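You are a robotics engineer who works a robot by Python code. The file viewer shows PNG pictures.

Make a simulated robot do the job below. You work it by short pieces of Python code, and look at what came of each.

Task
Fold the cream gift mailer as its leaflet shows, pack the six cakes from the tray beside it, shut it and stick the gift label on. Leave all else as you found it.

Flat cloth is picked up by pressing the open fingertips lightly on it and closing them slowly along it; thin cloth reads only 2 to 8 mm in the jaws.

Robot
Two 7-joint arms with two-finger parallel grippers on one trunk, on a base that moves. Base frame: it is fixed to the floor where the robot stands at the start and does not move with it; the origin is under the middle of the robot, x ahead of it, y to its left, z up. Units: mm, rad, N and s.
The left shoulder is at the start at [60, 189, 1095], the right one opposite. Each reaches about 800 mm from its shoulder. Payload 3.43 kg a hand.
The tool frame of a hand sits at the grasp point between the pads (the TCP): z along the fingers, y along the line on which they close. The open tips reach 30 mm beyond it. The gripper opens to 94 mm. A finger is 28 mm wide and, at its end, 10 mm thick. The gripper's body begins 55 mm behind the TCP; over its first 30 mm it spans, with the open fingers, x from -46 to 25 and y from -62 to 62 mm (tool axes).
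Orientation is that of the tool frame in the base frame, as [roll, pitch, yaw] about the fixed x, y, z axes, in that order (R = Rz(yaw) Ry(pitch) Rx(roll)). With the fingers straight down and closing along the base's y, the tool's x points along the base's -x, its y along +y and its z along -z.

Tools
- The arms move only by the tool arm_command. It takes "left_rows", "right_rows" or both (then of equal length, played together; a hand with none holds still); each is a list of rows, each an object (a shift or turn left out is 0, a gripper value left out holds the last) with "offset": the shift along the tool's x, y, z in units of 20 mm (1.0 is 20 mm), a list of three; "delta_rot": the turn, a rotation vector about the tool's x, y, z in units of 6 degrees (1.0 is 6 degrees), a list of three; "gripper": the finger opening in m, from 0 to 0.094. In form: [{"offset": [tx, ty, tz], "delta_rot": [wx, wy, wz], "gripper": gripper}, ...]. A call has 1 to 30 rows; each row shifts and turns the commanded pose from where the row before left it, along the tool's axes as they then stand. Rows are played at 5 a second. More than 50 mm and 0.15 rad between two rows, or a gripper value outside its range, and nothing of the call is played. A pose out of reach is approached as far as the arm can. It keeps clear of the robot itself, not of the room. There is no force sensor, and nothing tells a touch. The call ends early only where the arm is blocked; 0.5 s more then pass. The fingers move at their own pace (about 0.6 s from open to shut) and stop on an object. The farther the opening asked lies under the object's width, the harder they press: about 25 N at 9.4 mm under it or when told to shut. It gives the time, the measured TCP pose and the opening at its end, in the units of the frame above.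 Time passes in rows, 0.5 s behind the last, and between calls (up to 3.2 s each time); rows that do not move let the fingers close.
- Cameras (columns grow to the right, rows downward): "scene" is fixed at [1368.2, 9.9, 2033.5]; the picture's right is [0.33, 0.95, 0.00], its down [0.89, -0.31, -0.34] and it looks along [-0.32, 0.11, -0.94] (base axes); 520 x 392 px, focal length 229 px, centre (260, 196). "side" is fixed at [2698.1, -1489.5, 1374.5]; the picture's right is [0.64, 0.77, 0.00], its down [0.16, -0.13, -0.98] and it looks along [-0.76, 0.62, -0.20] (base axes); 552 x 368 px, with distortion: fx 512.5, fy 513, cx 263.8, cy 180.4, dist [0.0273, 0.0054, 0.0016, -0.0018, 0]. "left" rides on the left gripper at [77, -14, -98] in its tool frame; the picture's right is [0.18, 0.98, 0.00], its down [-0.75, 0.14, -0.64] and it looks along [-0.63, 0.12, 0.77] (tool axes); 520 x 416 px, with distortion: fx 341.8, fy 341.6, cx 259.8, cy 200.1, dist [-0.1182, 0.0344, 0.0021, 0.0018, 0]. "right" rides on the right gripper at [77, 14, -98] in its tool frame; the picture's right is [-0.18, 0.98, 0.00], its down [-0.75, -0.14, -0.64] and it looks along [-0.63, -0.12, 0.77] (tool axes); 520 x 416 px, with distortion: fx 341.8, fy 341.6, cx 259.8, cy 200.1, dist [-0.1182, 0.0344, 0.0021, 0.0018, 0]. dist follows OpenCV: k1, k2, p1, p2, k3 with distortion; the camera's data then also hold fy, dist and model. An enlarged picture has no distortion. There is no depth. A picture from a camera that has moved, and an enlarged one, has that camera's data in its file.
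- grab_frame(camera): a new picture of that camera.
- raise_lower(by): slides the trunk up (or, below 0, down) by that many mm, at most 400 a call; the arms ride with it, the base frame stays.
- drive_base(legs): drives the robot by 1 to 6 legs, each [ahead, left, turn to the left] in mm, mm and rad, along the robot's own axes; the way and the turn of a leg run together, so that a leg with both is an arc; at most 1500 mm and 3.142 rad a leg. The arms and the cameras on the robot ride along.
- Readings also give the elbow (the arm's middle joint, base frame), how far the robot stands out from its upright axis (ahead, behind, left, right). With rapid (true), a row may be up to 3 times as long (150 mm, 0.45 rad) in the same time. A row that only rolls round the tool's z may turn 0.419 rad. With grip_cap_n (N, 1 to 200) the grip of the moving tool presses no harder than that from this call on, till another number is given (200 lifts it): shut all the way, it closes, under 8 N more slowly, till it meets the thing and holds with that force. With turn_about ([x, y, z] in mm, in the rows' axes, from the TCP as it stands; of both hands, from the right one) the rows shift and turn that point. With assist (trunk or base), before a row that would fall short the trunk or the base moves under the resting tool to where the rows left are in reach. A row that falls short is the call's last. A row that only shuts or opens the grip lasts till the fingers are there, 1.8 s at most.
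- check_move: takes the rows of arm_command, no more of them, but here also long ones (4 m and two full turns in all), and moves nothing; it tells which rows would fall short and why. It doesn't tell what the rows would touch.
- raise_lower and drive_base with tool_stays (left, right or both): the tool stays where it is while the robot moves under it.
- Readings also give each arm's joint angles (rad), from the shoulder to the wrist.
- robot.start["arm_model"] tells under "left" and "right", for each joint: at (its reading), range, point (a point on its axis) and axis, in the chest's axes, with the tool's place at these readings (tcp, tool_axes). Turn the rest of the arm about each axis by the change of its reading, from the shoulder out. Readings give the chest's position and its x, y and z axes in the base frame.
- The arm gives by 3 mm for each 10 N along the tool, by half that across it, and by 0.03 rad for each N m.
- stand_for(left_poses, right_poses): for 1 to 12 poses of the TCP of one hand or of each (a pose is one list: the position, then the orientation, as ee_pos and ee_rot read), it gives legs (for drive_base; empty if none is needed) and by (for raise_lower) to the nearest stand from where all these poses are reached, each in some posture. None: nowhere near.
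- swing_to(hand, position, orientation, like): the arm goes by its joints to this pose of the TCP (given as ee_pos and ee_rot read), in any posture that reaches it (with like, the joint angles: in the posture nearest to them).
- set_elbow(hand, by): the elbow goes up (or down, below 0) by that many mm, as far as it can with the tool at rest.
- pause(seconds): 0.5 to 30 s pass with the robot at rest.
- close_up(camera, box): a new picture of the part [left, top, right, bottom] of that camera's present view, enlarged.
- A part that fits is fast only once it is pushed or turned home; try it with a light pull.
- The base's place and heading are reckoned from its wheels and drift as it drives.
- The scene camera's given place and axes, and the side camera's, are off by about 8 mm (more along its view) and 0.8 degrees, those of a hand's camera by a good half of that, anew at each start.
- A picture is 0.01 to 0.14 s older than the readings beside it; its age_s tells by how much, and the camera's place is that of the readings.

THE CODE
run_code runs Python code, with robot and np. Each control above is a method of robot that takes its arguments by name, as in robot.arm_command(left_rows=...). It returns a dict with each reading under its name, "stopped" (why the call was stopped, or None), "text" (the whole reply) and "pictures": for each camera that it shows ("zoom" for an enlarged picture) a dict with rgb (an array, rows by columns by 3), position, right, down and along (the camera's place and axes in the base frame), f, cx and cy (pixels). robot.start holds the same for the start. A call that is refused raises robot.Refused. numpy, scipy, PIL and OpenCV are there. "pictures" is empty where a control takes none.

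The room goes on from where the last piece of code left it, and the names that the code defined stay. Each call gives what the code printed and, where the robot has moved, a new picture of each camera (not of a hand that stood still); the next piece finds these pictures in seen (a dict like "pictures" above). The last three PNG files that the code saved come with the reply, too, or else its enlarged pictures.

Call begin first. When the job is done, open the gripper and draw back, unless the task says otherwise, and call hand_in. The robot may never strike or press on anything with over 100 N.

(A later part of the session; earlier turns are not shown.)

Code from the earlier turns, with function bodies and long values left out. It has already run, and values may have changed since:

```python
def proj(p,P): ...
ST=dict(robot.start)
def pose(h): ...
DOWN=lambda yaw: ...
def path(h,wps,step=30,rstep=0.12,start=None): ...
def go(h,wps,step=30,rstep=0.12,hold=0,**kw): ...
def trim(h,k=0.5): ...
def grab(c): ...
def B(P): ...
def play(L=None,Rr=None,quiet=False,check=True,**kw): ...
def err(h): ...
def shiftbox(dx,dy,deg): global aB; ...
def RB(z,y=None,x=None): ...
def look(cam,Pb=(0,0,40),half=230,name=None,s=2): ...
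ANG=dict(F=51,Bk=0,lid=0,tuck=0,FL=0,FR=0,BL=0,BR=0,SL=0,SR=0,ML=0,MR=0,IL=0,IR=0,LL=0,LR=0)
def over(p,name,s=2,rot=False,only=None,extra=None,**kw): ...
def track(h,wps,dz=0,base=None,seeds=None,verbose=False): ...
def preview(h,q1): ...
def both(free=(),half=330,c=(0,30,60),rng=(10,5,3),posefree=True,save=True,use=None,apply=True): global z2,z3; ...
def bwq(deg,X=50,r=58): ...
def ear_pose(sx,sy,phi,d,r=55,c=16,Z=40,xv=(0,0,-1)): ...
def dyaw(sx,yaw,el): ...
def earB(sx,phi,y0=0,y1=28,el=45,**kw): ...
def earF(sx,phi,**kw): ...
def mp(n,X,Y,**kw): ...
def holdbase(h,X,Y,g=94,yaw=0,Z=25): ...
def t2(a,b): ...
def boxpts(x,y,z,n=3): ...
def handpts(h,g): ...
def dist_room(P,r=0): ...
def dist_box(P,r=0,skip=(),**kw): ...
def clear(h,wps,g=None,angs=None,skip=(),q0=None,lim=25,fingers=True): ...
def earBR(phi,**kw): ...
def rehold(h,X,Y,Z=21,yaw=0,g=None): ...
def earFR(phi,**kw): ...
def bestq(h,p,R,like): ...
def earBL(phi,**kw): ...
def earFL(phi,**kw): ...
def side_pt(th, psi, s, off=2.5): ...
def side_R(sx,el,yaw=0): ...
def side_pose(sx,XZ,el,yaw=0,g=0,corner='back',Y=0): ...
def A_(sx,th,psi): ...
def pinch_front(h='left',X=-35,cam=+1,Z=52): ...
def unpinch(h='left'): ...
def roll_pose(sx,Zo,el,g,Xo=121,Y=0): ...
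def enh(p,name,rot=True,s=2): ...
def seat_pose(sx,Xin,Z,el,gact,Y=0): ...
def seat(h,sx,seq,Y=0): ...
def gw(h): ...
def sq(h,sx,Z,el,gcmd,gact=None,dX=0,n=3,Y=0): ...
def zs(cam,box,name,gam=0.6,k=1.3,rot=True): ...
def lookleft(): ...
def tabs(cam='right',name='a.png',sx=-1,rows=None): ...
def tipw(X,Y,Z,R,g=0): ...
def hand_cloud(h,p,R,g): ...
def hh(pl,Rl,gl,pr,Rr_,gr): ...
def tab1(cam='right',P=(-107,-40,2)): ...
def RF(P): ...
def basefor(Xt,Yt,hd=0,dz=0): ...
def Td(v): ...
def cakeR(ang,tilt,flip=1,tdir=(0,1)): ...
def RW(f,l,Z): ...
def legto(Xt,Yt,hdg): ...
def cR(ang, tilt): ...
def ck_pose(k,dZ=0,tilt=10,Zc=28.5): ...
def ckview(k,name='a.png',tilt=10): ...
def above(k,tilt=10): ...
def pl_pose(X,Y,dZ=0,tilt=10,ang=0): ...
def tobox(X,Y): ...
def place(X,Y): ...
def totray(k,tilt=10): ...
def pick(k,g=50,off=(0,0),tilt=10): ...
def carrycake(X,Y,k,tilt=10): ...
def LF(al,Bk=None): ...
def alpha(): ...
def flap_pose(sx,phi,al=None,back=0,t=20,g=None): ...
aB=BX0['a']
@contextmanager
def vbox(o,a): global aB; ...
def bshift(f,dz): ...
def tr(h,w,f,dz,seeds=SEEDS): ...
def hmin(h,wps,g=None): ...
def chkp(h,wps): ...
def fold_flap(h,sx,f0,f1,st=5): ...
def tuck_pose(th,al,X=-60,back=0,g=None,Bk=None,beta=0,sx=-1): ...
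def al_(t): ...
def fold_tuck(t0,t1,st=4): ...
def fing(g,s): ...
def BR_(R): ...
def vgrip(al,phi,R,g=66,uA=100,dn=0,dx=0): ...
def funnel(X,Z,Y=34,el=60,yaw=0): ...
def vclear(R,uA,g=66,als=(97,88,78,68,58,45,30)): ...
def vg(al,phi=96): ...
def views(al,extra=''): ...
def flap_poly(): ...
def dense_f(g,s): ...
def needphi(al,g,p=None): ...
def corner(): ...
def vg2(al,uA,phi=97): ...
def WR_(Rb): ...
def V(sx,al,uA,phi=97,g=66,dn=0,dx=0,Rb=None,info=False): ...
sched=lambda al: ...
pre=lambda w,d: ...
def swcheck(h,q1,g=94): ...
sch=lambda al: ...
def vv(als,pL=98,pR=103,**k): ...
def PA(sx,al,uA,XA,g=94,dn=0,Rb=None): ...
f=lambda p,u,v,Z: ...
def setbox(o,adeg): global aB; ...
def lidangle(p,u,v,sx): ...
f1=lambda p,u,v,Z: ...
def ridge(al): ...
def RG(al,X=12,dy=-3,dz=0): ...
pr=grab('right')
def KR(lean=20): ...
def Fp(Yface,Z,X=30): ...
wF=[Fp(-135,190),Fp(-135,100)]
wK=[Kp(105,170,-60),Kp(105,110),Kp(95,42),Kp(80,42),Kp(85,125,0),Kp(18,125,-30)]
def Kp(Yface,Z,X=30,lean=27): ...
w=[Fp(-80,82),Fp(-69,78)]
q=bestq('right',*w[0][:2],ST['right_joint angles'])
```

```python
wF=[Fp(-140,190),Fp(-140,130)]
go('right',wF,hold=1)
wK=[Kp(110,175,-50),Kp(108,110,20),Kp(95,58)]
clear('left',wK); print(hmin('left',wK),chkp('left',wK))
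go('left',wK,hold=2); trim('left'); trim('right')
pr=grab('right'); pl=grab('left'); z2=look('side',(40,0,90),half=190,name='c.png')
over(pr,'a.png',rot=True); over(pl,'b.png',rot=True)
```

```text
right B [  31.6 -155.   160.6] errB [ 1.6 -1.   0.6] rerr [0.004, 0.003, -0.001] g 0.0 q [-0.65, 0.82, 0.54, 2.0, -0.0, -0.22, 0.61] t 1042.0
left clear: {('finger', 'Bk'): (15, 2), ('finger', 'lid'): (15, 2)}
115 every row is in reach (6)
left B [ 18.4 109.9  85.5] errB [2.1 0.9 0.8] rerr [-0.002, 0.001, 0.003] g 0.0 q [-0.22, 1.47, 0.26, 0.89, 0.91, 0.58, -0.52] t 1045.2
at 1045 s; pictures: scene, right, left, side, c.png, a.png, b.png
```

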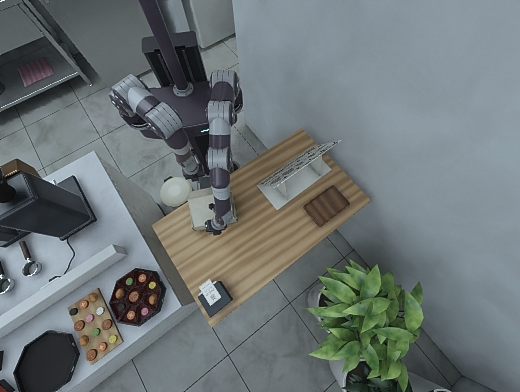

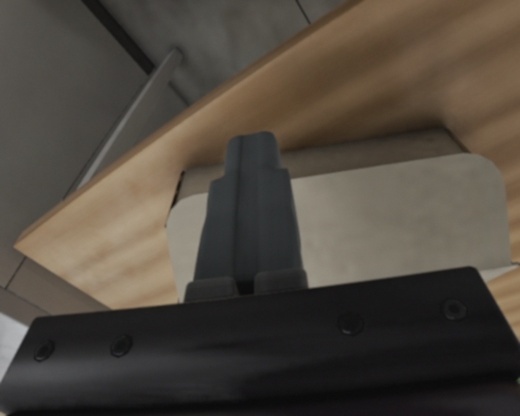

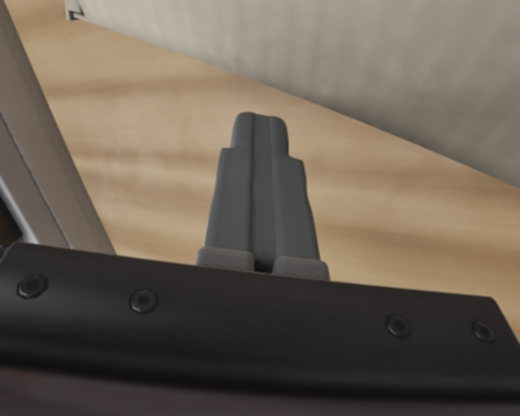

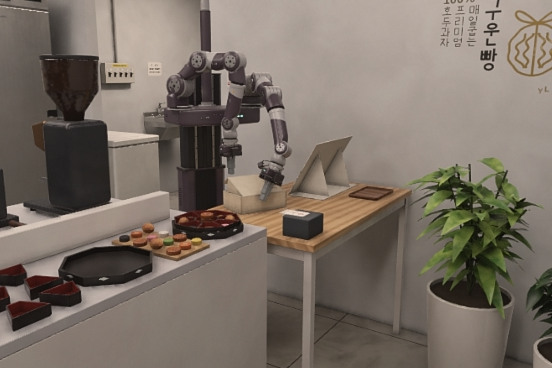

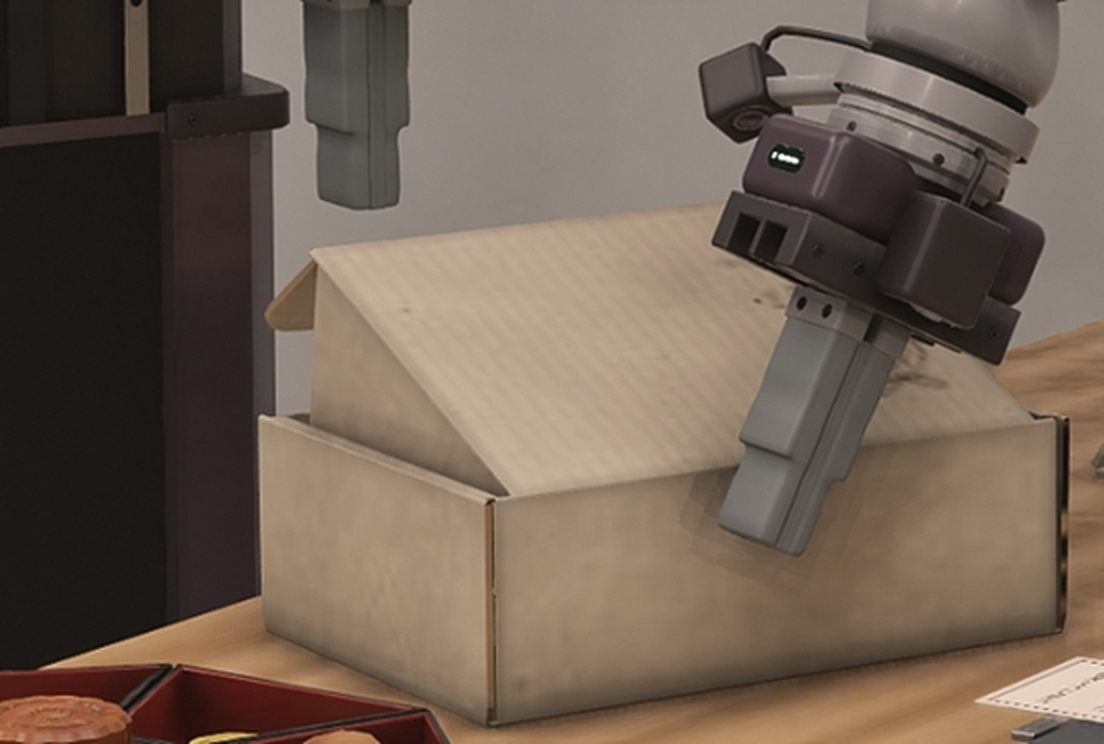

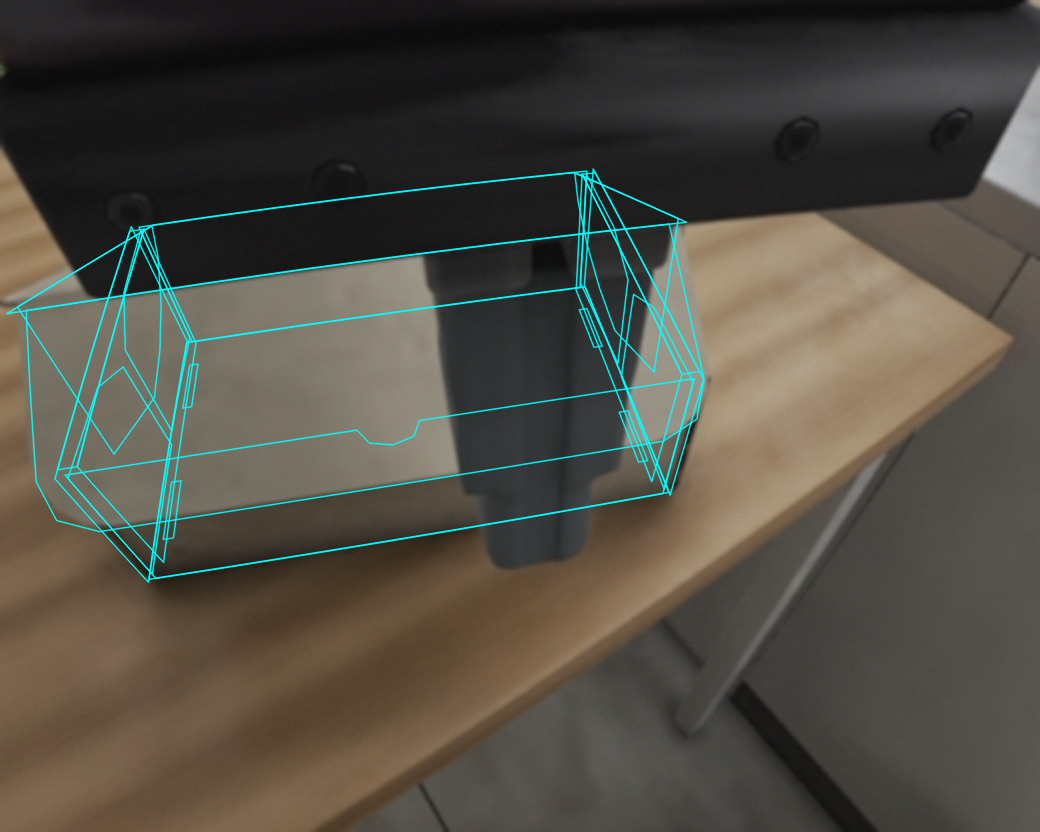

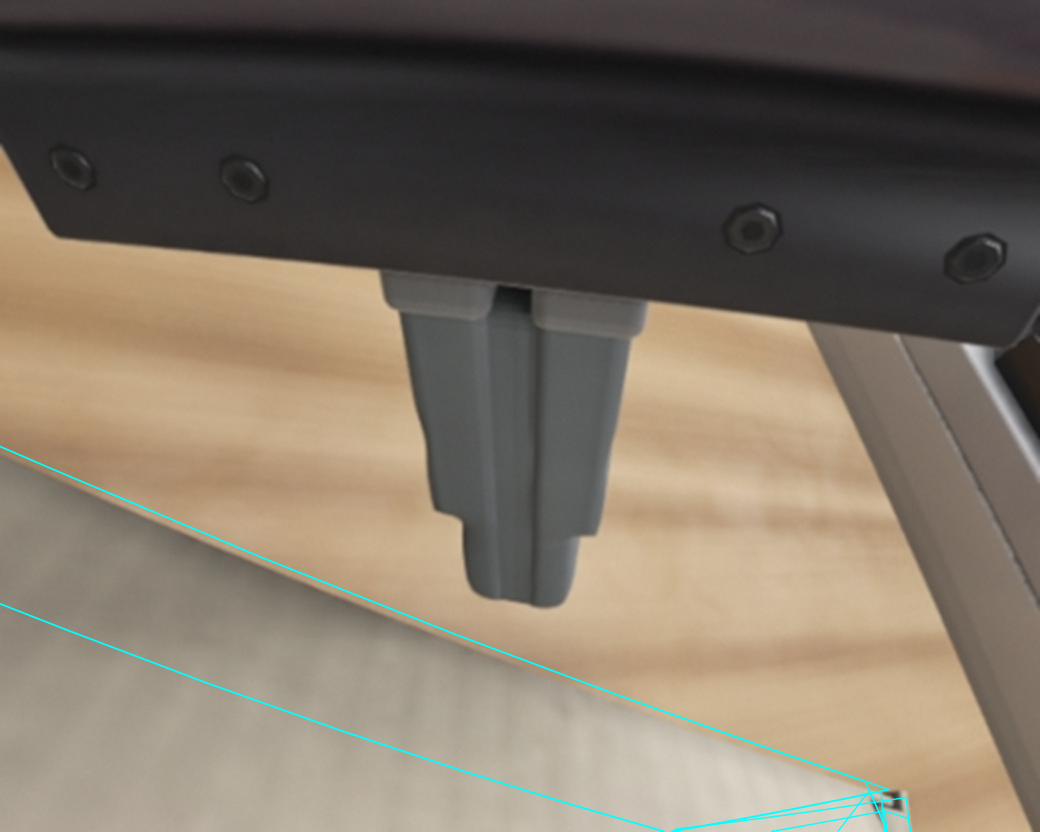

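```python
ANG['Bk']=89.5; ANG['lid']=180-ANG['Bk']-22.5
play(L=path('left',[Kp(78.5,58)],5,0.1),Rr=path('right',[Fp(-135,86)],12,0.1)+[Fp(-135,86)]*2)
go('right',[Fp(-120,86),Fp(-105,84),Fp(-92,82)],step=3,hold=1); err('left')
pr=grab('right'); z2=look('side',(60,-20,100),half=150,name='c.png')
ANG.update(lid=180-ANG['Bk']-27,tuck=85)
over(pr,'a.png',rot=True); zs('right',[130,50,390,258],'b.png',0.6,1.2)
```

```text
left B [16.8 93.4 84.5] errB [ 0.4  0.9 -0.2] rerr [-0.002, 0.001, 0.003] g 0.0 q [-0.23, 1.4, 0.34, 0.95, 1.0, 0.54, -0.62] t 1047.2
right B [  29.4 -146.6  114.9] errB [-0.6  2.4 -1.1] rerr [-0.0, 0.002, 0.001] g 0.0 q [-0.64, 0.98, 0.55, 1.85, -0.0, -0.24, 0.6] t 1047.2
right B [  30.2 -104.6  111.6] errB [ 0.2  1.4 -0.4] rerr [-0.002, 0.002, 0.001] g 0.0 q [-0.56, 1.01, 0.49, 1.76, -0.01, -0.12, 0.53] t 1050.9
left B [16.8 93.9 84.7] errB [ 0.4  1.4 -0. ] rerr [-0.0, 0.001, 0.003] g 0.0 q [-0.23, 1.4, 0.34, 0.95, 1.0, 0.54, -0.62] t 1050.9
at 1051 s; pictures: scene, right, left, side, c.png, a.png, b.png
```

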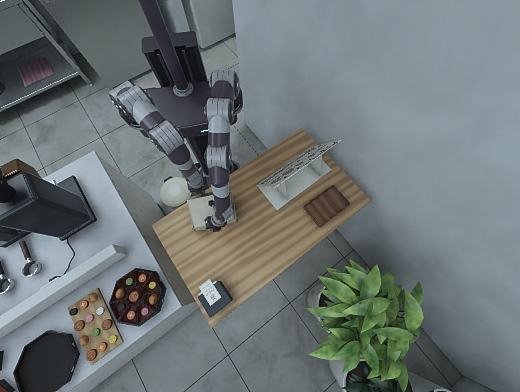

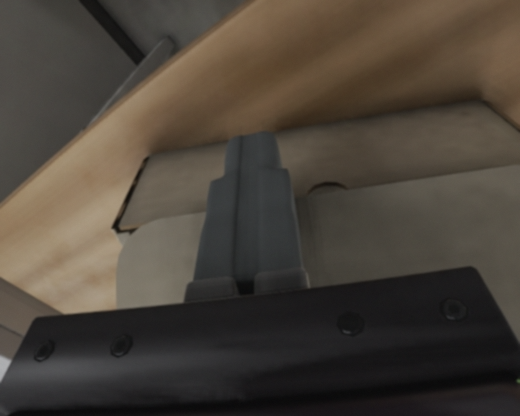

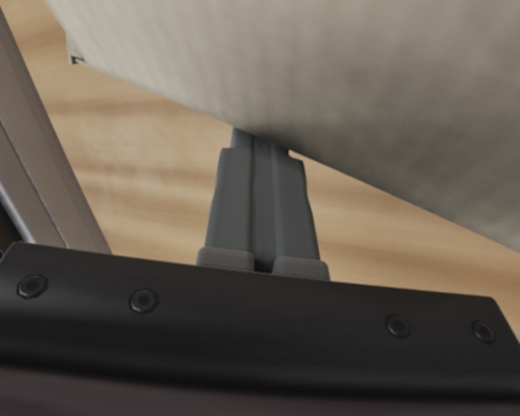

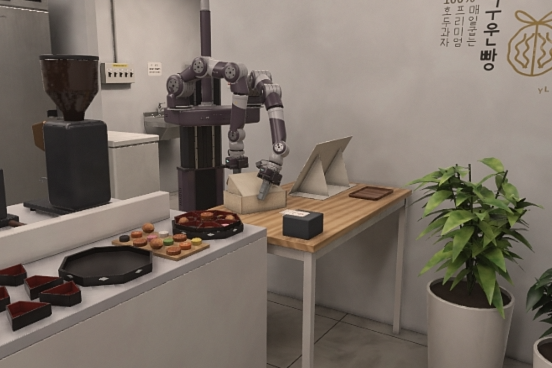

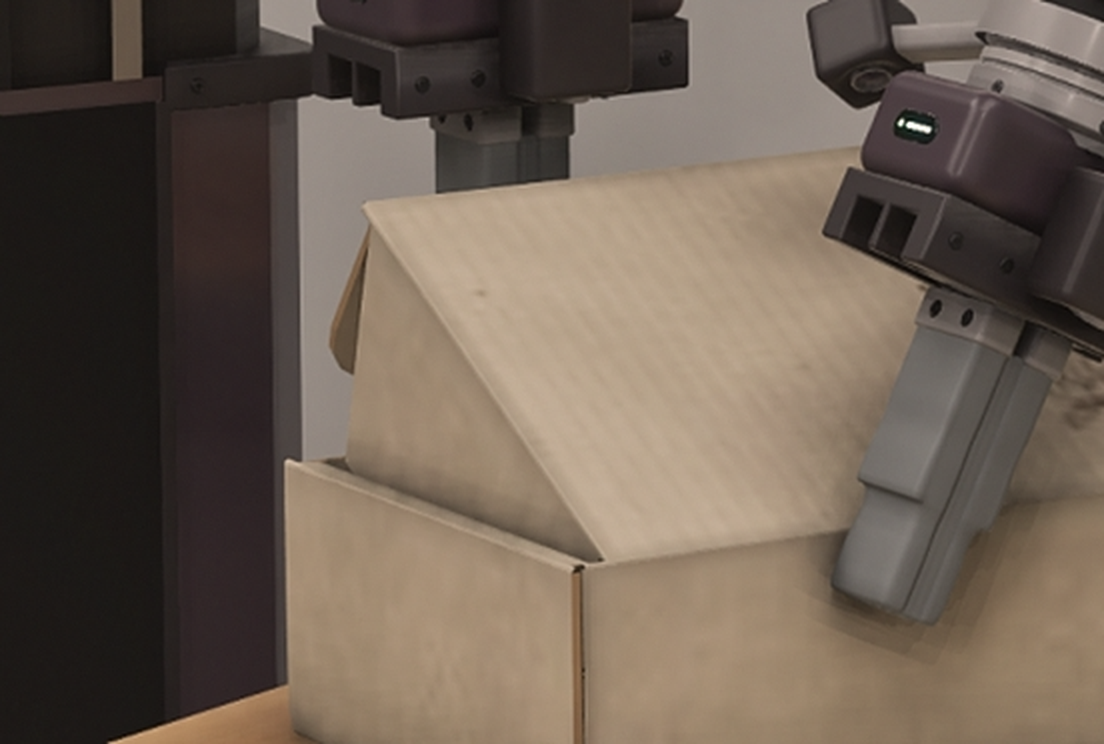

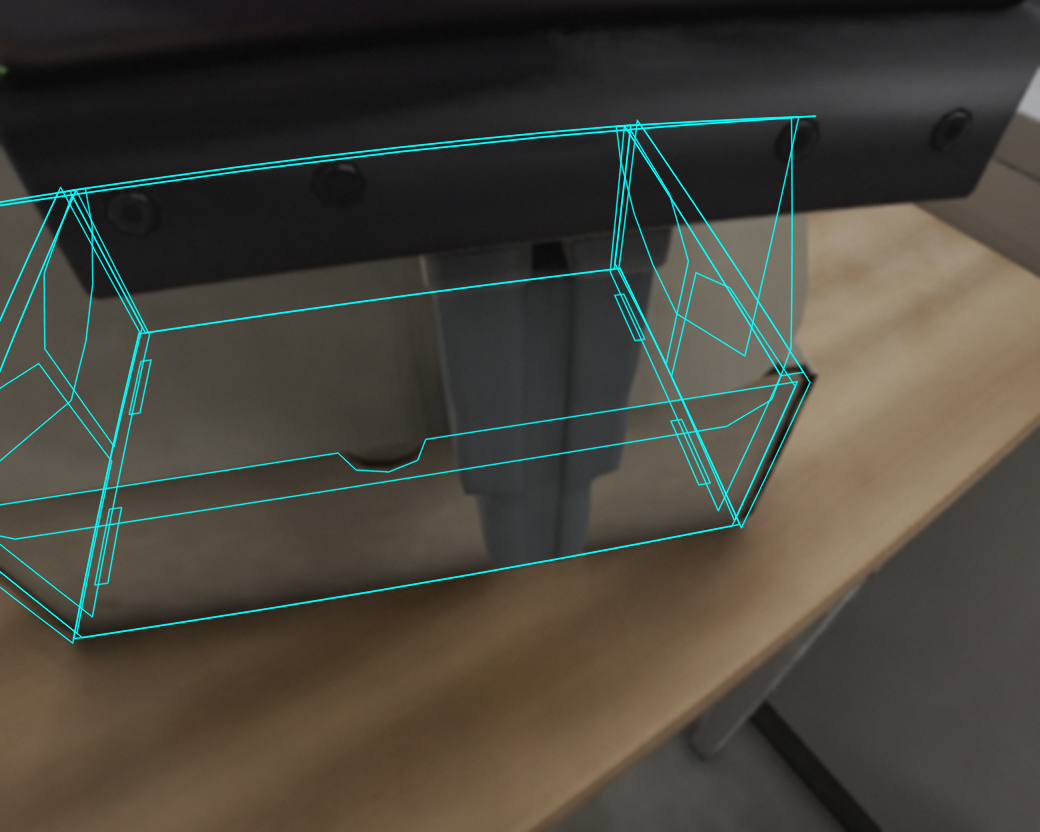

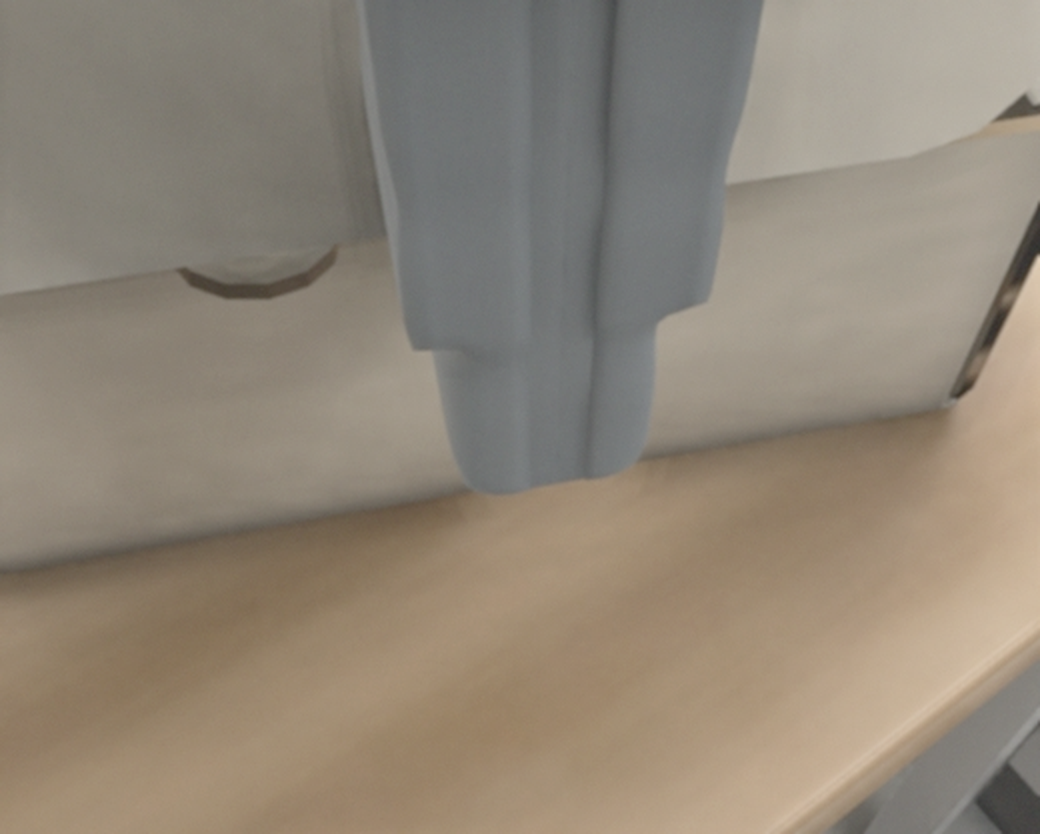

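```python
go('right',[Fp(-78,81.5)],step=3,hold=1); err('left')
pr=grab('right'); z2=look('side',(60,-20,100),half=150,name='c.png')
ANG.update(lid=180-ANG['Bk']-31,tuck=97)
over(pr,'a.png',rot=True); z=zs('right',[90,90,390,330],'b.png',0.6,1.2)
```

```text
right B [ 29.1 -91.3 111.3] errB [-0.9  0.7 -0.2] rerr [-0.002, 0.002, 0.001] g 0.0 q [-0.54, 1.03, 0.47, 1.72, -0.02, -0.08, 0.52] t 1052.5
left B [16.7 93.9 84.6] errB [ 0.3  1.4 -0.1] rerr [-0.0, 0.001, 0.003] g 0.0 q [-0.23, 1.4, 0.34, 0.95, 1.01, 0.54, -0.63] t 1052.5
at 1053 s; pictures: scene, right, side, c.png, a.png, b.png
```

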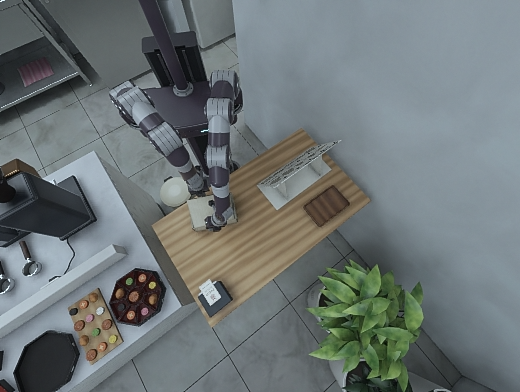

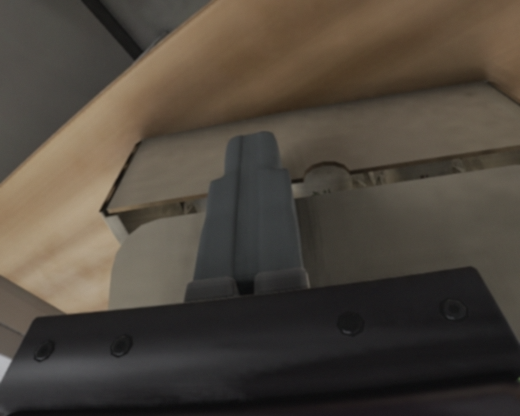

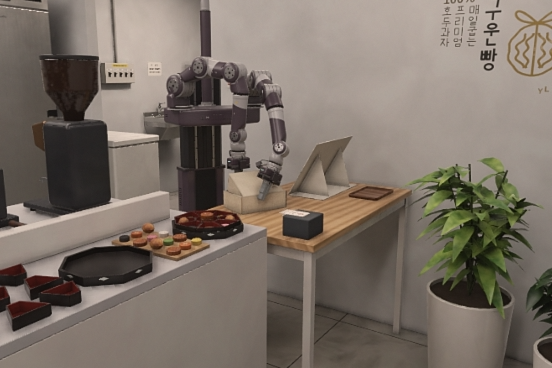

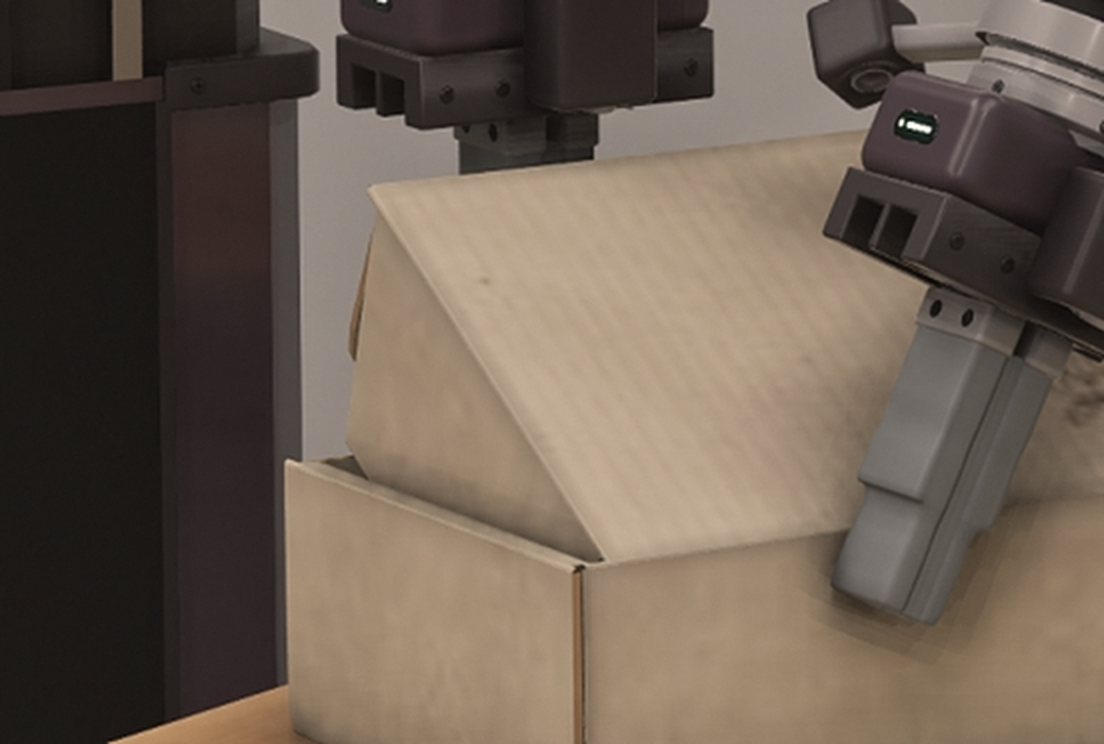

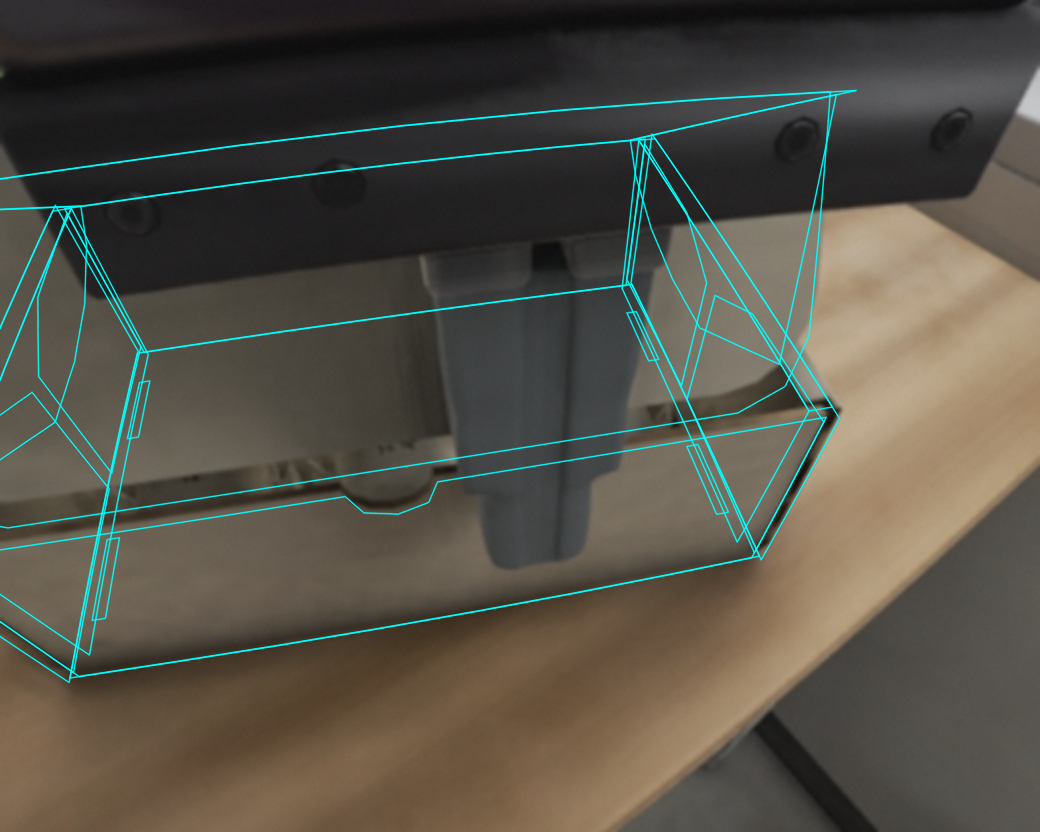

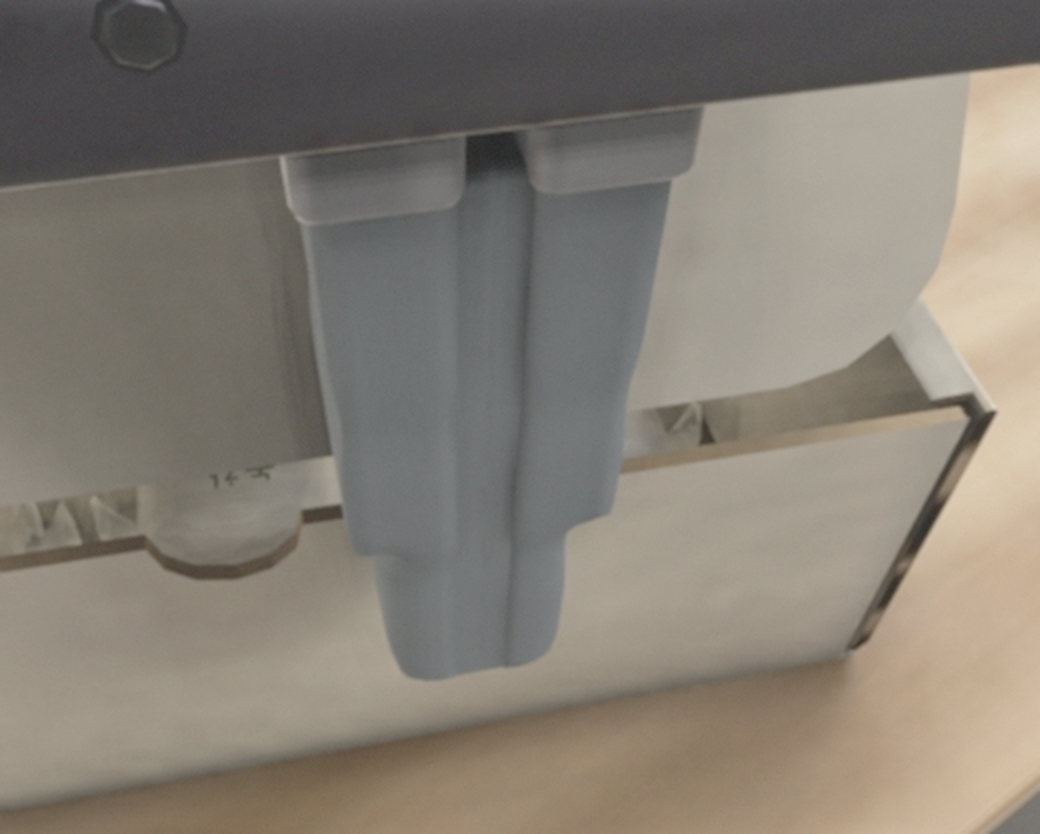

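```python
print('wall',f(z,700,453,76.6),f(z,80,553,76.6),f(z,900,417,76.6),'bottom',f(z,700,686,0),f(z,80,795,0))
for Z in (88,92,96): print('tip',Z,f(z,700,401,Z),f(z,80,489,Z))
p,R=pose('right'); print('finger',np.round((np.array([520,416])-proj(z,np.array([p+R@[14,0,30],p+R@[14,-15,0],p+R@[14,15,0]])))*2).tolist())
print('face',B(p+R@[-14,0,30]))
```

```text
wall [ 70.4 -72.7  76.6] [-21.3 -72.7  76.6] [103.1 -72.   76.6] bottom [ 83.4 -74.3   0. ] [-40.4 -72.8   0. ]
tip 88 [ 68.7 -72.   88. ] [-18.5 -70.5  88. ]
tip 92 [ 66.8 -75.3  92. ] [-17.5 -73.8  92. ]
tip 96 [ 65.  -78.5  96. ] [-16.4 -77.1  96. ]
finger [[478.0, 678.0], [621.0, 519.0], [342.0, 566.0]]
face [ 29.  -77.4  81.3]
at 1053 s; pictures: none, as the robot has not moved
```

```python
go('right',[Fp(-67.5,81)],step=2.5,hold=1); err('left')
go('right',[Fp(-67.5,70.5)],step=2.5,hold=1); err('left')
p,R=pose('right'); print('face',B(p+R@[-14,0,30]))
pr=grab('right'); z2=look('side',(60,-20,100),half=150,name='c.png')
z=zs('right',[60,60,400,332],'b.png',0.6,1.2)
```

```text
right B [ 29.7 -80.4 111.2] errB [-0.3  1.1  0.2] rerr [-0.002, 0.003, 0.0] g 0.0 q [-0.52, 1.04, 0.45, 1.7, -0.03, -0.04, 0.51] t 1053.9
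left B [16.7 93.9 84.7] errB [ 0.3  1.4 -0. ] rerr [-0.0, 0.001, 0.003] g 0.0 q [-0.23, 1.4, 0.34, 0.95, 1.0, 0.54, -0.63] t 1053.9
right B [ 28.5 -79.8 106.7] errB [-1.5  1.7  6.2] rerr [0.002, 0.003, -0.002] g 0.0 q [-0.52, 1.06, 0.46, 1.68, 0.0, -0.05, 0.48] t 1055.1
left B [16.8 93.6 84.7] errB [ 0.5  1.1 -0. ] rerr [0.003, 0.001, 0.001] g 0.0 q [-0.23, 1.4, 0.33, 0.95, 1.0, 0.54, -0.62] t 1055.1
face [ 28.5 -65.8  76.7]
at 1055 s; pictures: scene, right, side, c.png, b.png
```

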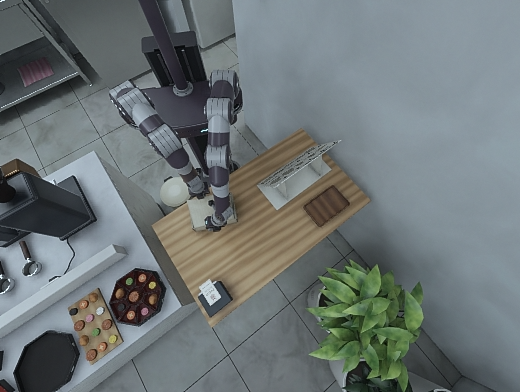

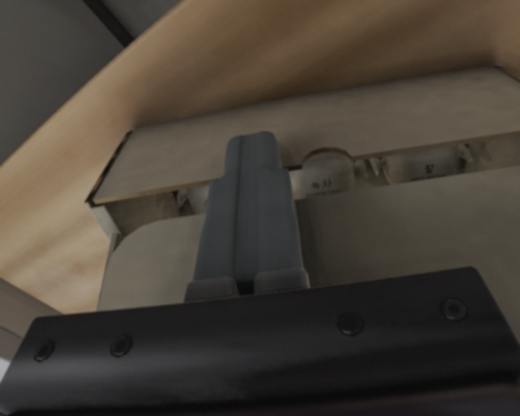

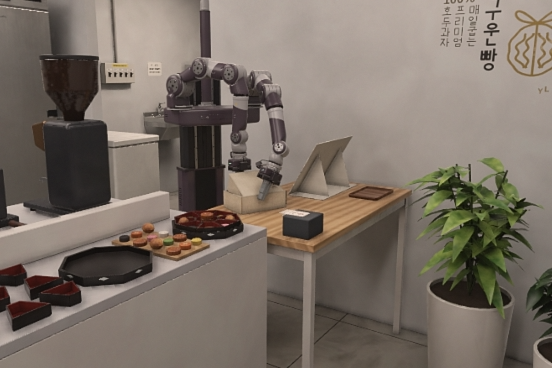

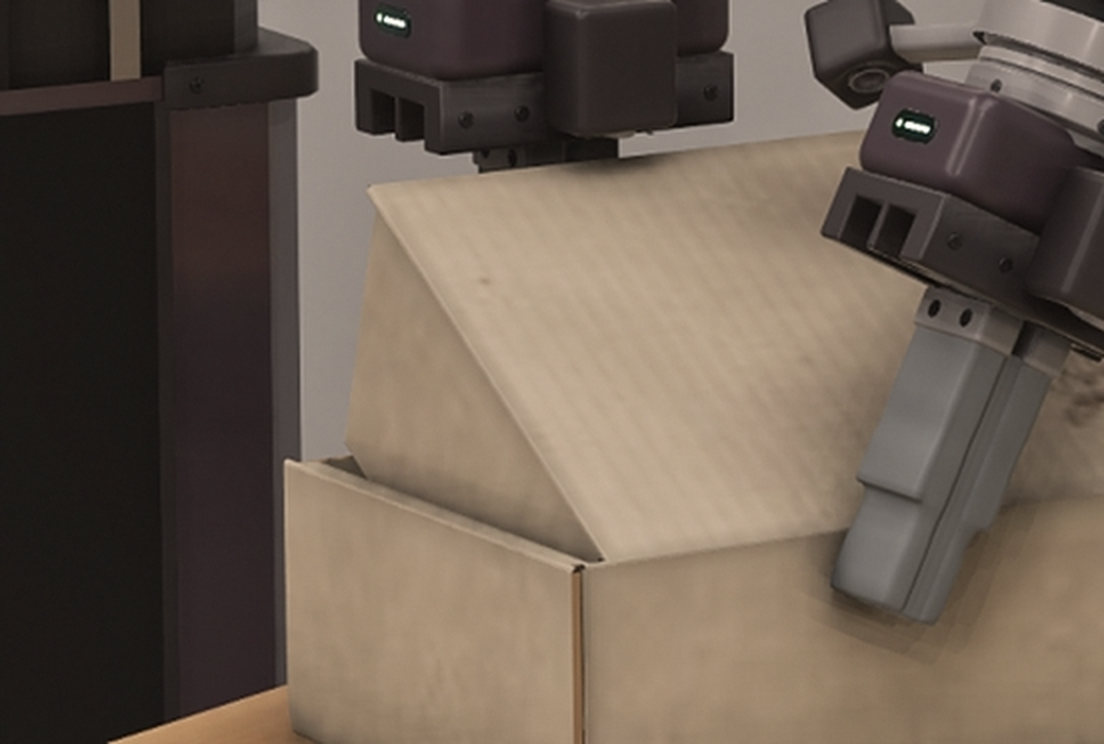

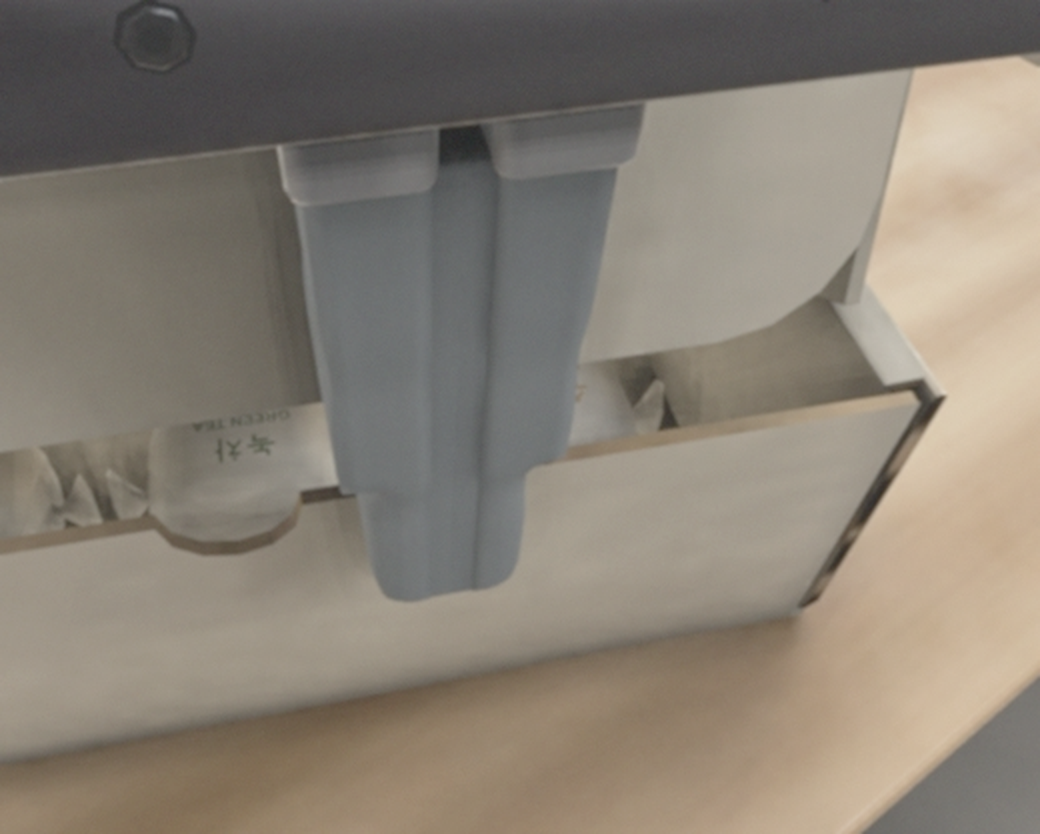

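```python
shiftbox(1.5,2.4,0); ANG.update(lid=180-ANG['Bk']-32,tuck=106)
def KL(al,u_=70,dz=0,X=-30):
    H,u,w=LF(al); c=H+u_*u-1.5*w
    return Kp(c[1],c[2]+3.7+dz,X)
wK=[Kp(81,62,26),Kp(82,135,-5),KL(32,dz=17),KL(32,dz=3)]
clear('left',wK,lim=15); print(hmin('left',wK+[KL(17)]),chkp('left',wK+[KL(17)]))
P=path('left',wK,22,0.1)+[KL(a) for a in (32,30,28,26,24,22,20,18,16,16)]
play(L=P); err('right')
pr=grab('right'); z2=look('side',(60,-20,100),half=150,name='c.png')
z=zs('right',[60,60,400,332],'b.png',0.6,1.2)
```

```text
box moved 1.5 2.4 0 -> [ 962.6 -114.9  800.5] -5.669922869256629
left clear: {('finger', 'Bk'): (3, 0), ('finger', 'lid'): (2, 3)}
30 every row is in reach (7)
left B [-43.7  24.9 127.8] errB [-0.1  1.6  1.1] rerr [0.003, -0.002, 0.001] g 0.0 q [-0.13, 0.97, 0.72, 1.23, 1.3, 0.48, -1.08] t 1059.2
right B [ 27.  -82.2 106.6] errB [-1.5  1.7  6.1] rerr [0.004, 0.003, -0.002] g 0.0 q [-0.52, 1.06, 0.45, 1.67, 0.0, -0.05, 0.48] t 1059.2
at 1059 s; pictures: scene, left, side, c.png, b.png
```

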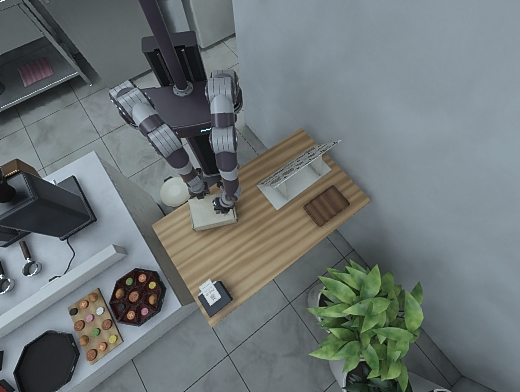

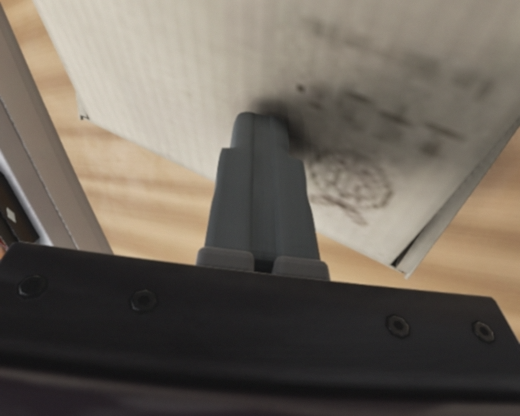

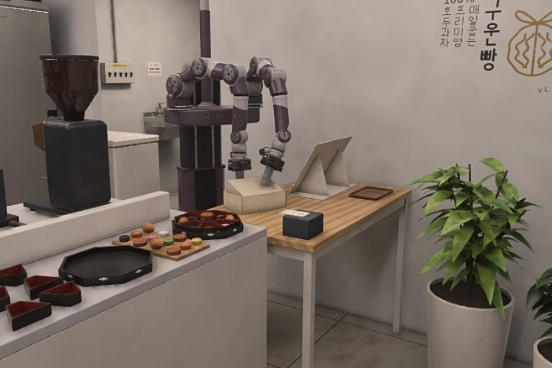

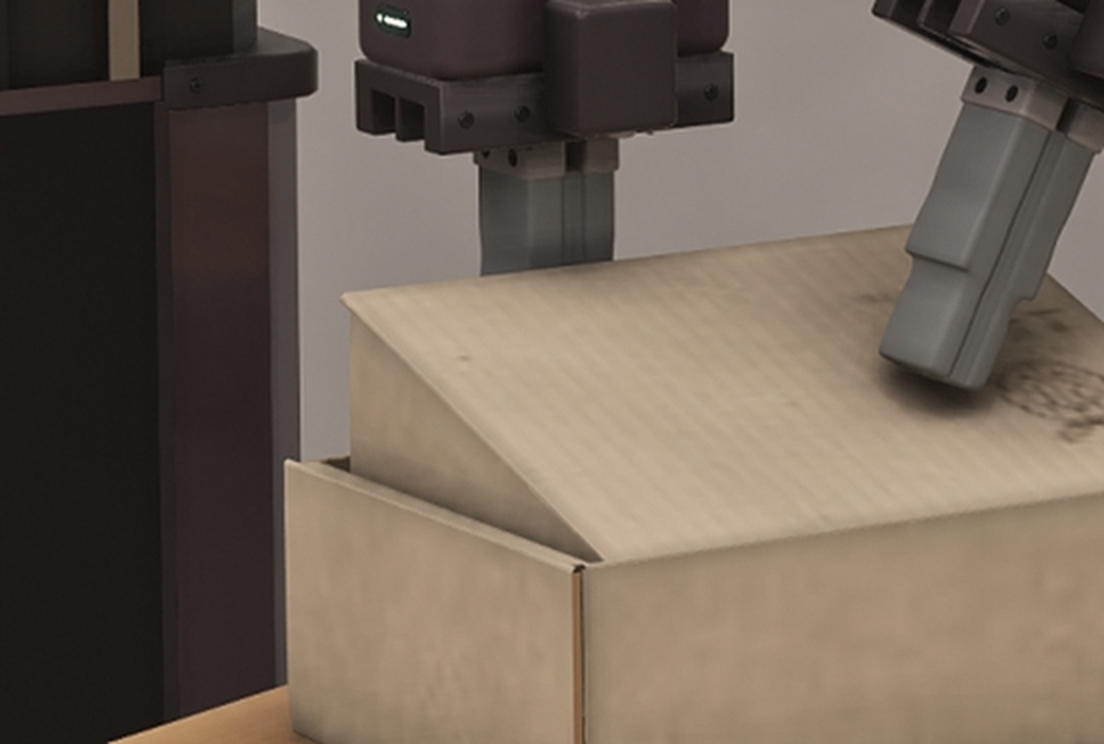

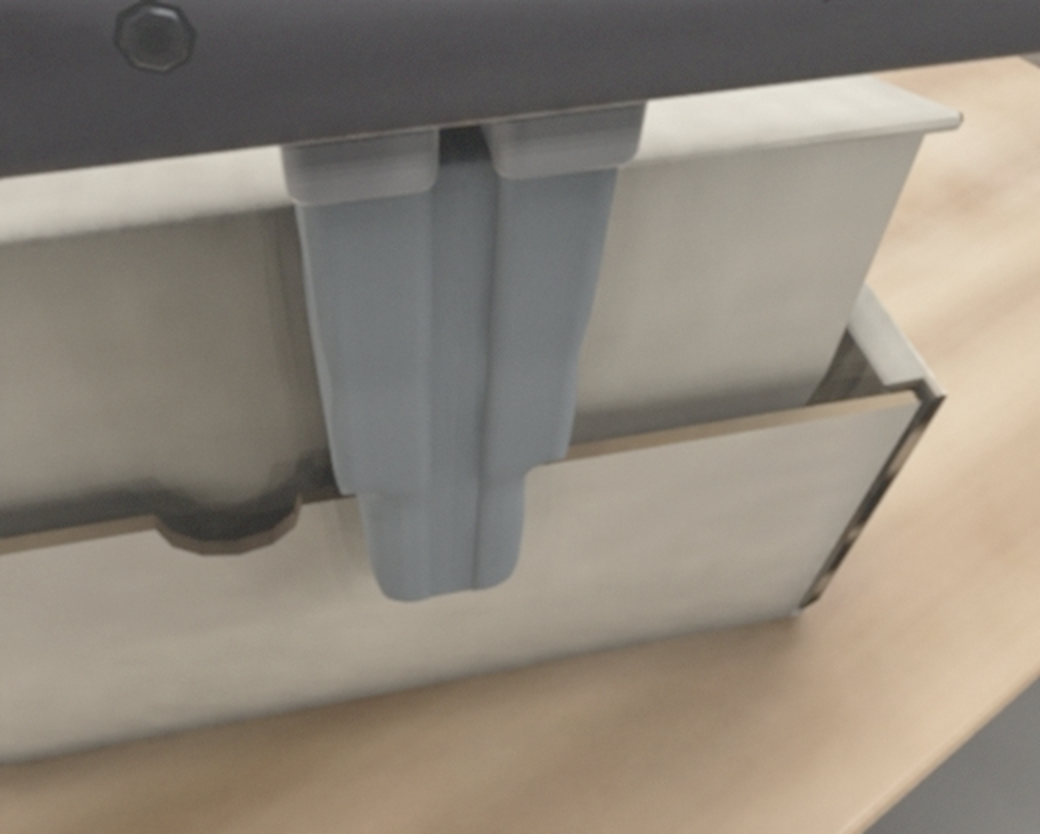

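```python
go('right',[Fp(-69.5,79.5),Fp(-80,82),Fp(-100,95)],step=4,quiet=True)
go('right',[Fp(-105,160)],step=20,hold=0)
play(L=[KL(a) for a in (14,12,10,8,6,4,2,0.5,0.5)])
ANG.update(lid=180-ANG['Bk']-1,tuck=88)
pr=grab('right'); z2=look('side',(40,0,60),half=170,name='c.png'); over(pr,'a.png',rot=True)
```

```text
right B [  27.9 -117.   189.6] errB [-2.1  2.  -0.4] rerr [0.003, 0.004, 0.001] g 0.0 q [-0.58, 0.74, 0.48, 1.96, -0.02, -0.05, 0.55] t 1063.2
left B [-44.3  18.1 109.6] errB [-0.7 -2.   1.6] rerr [0.001, 0.001, 0.001] g 0.0 q [-0.13, 1.05, 0.69, 1.2, 1.36, 0.48, -1.14] t 1065.1
at 1065 s; pictures: scene, right, left, side, c.png, a.png
```

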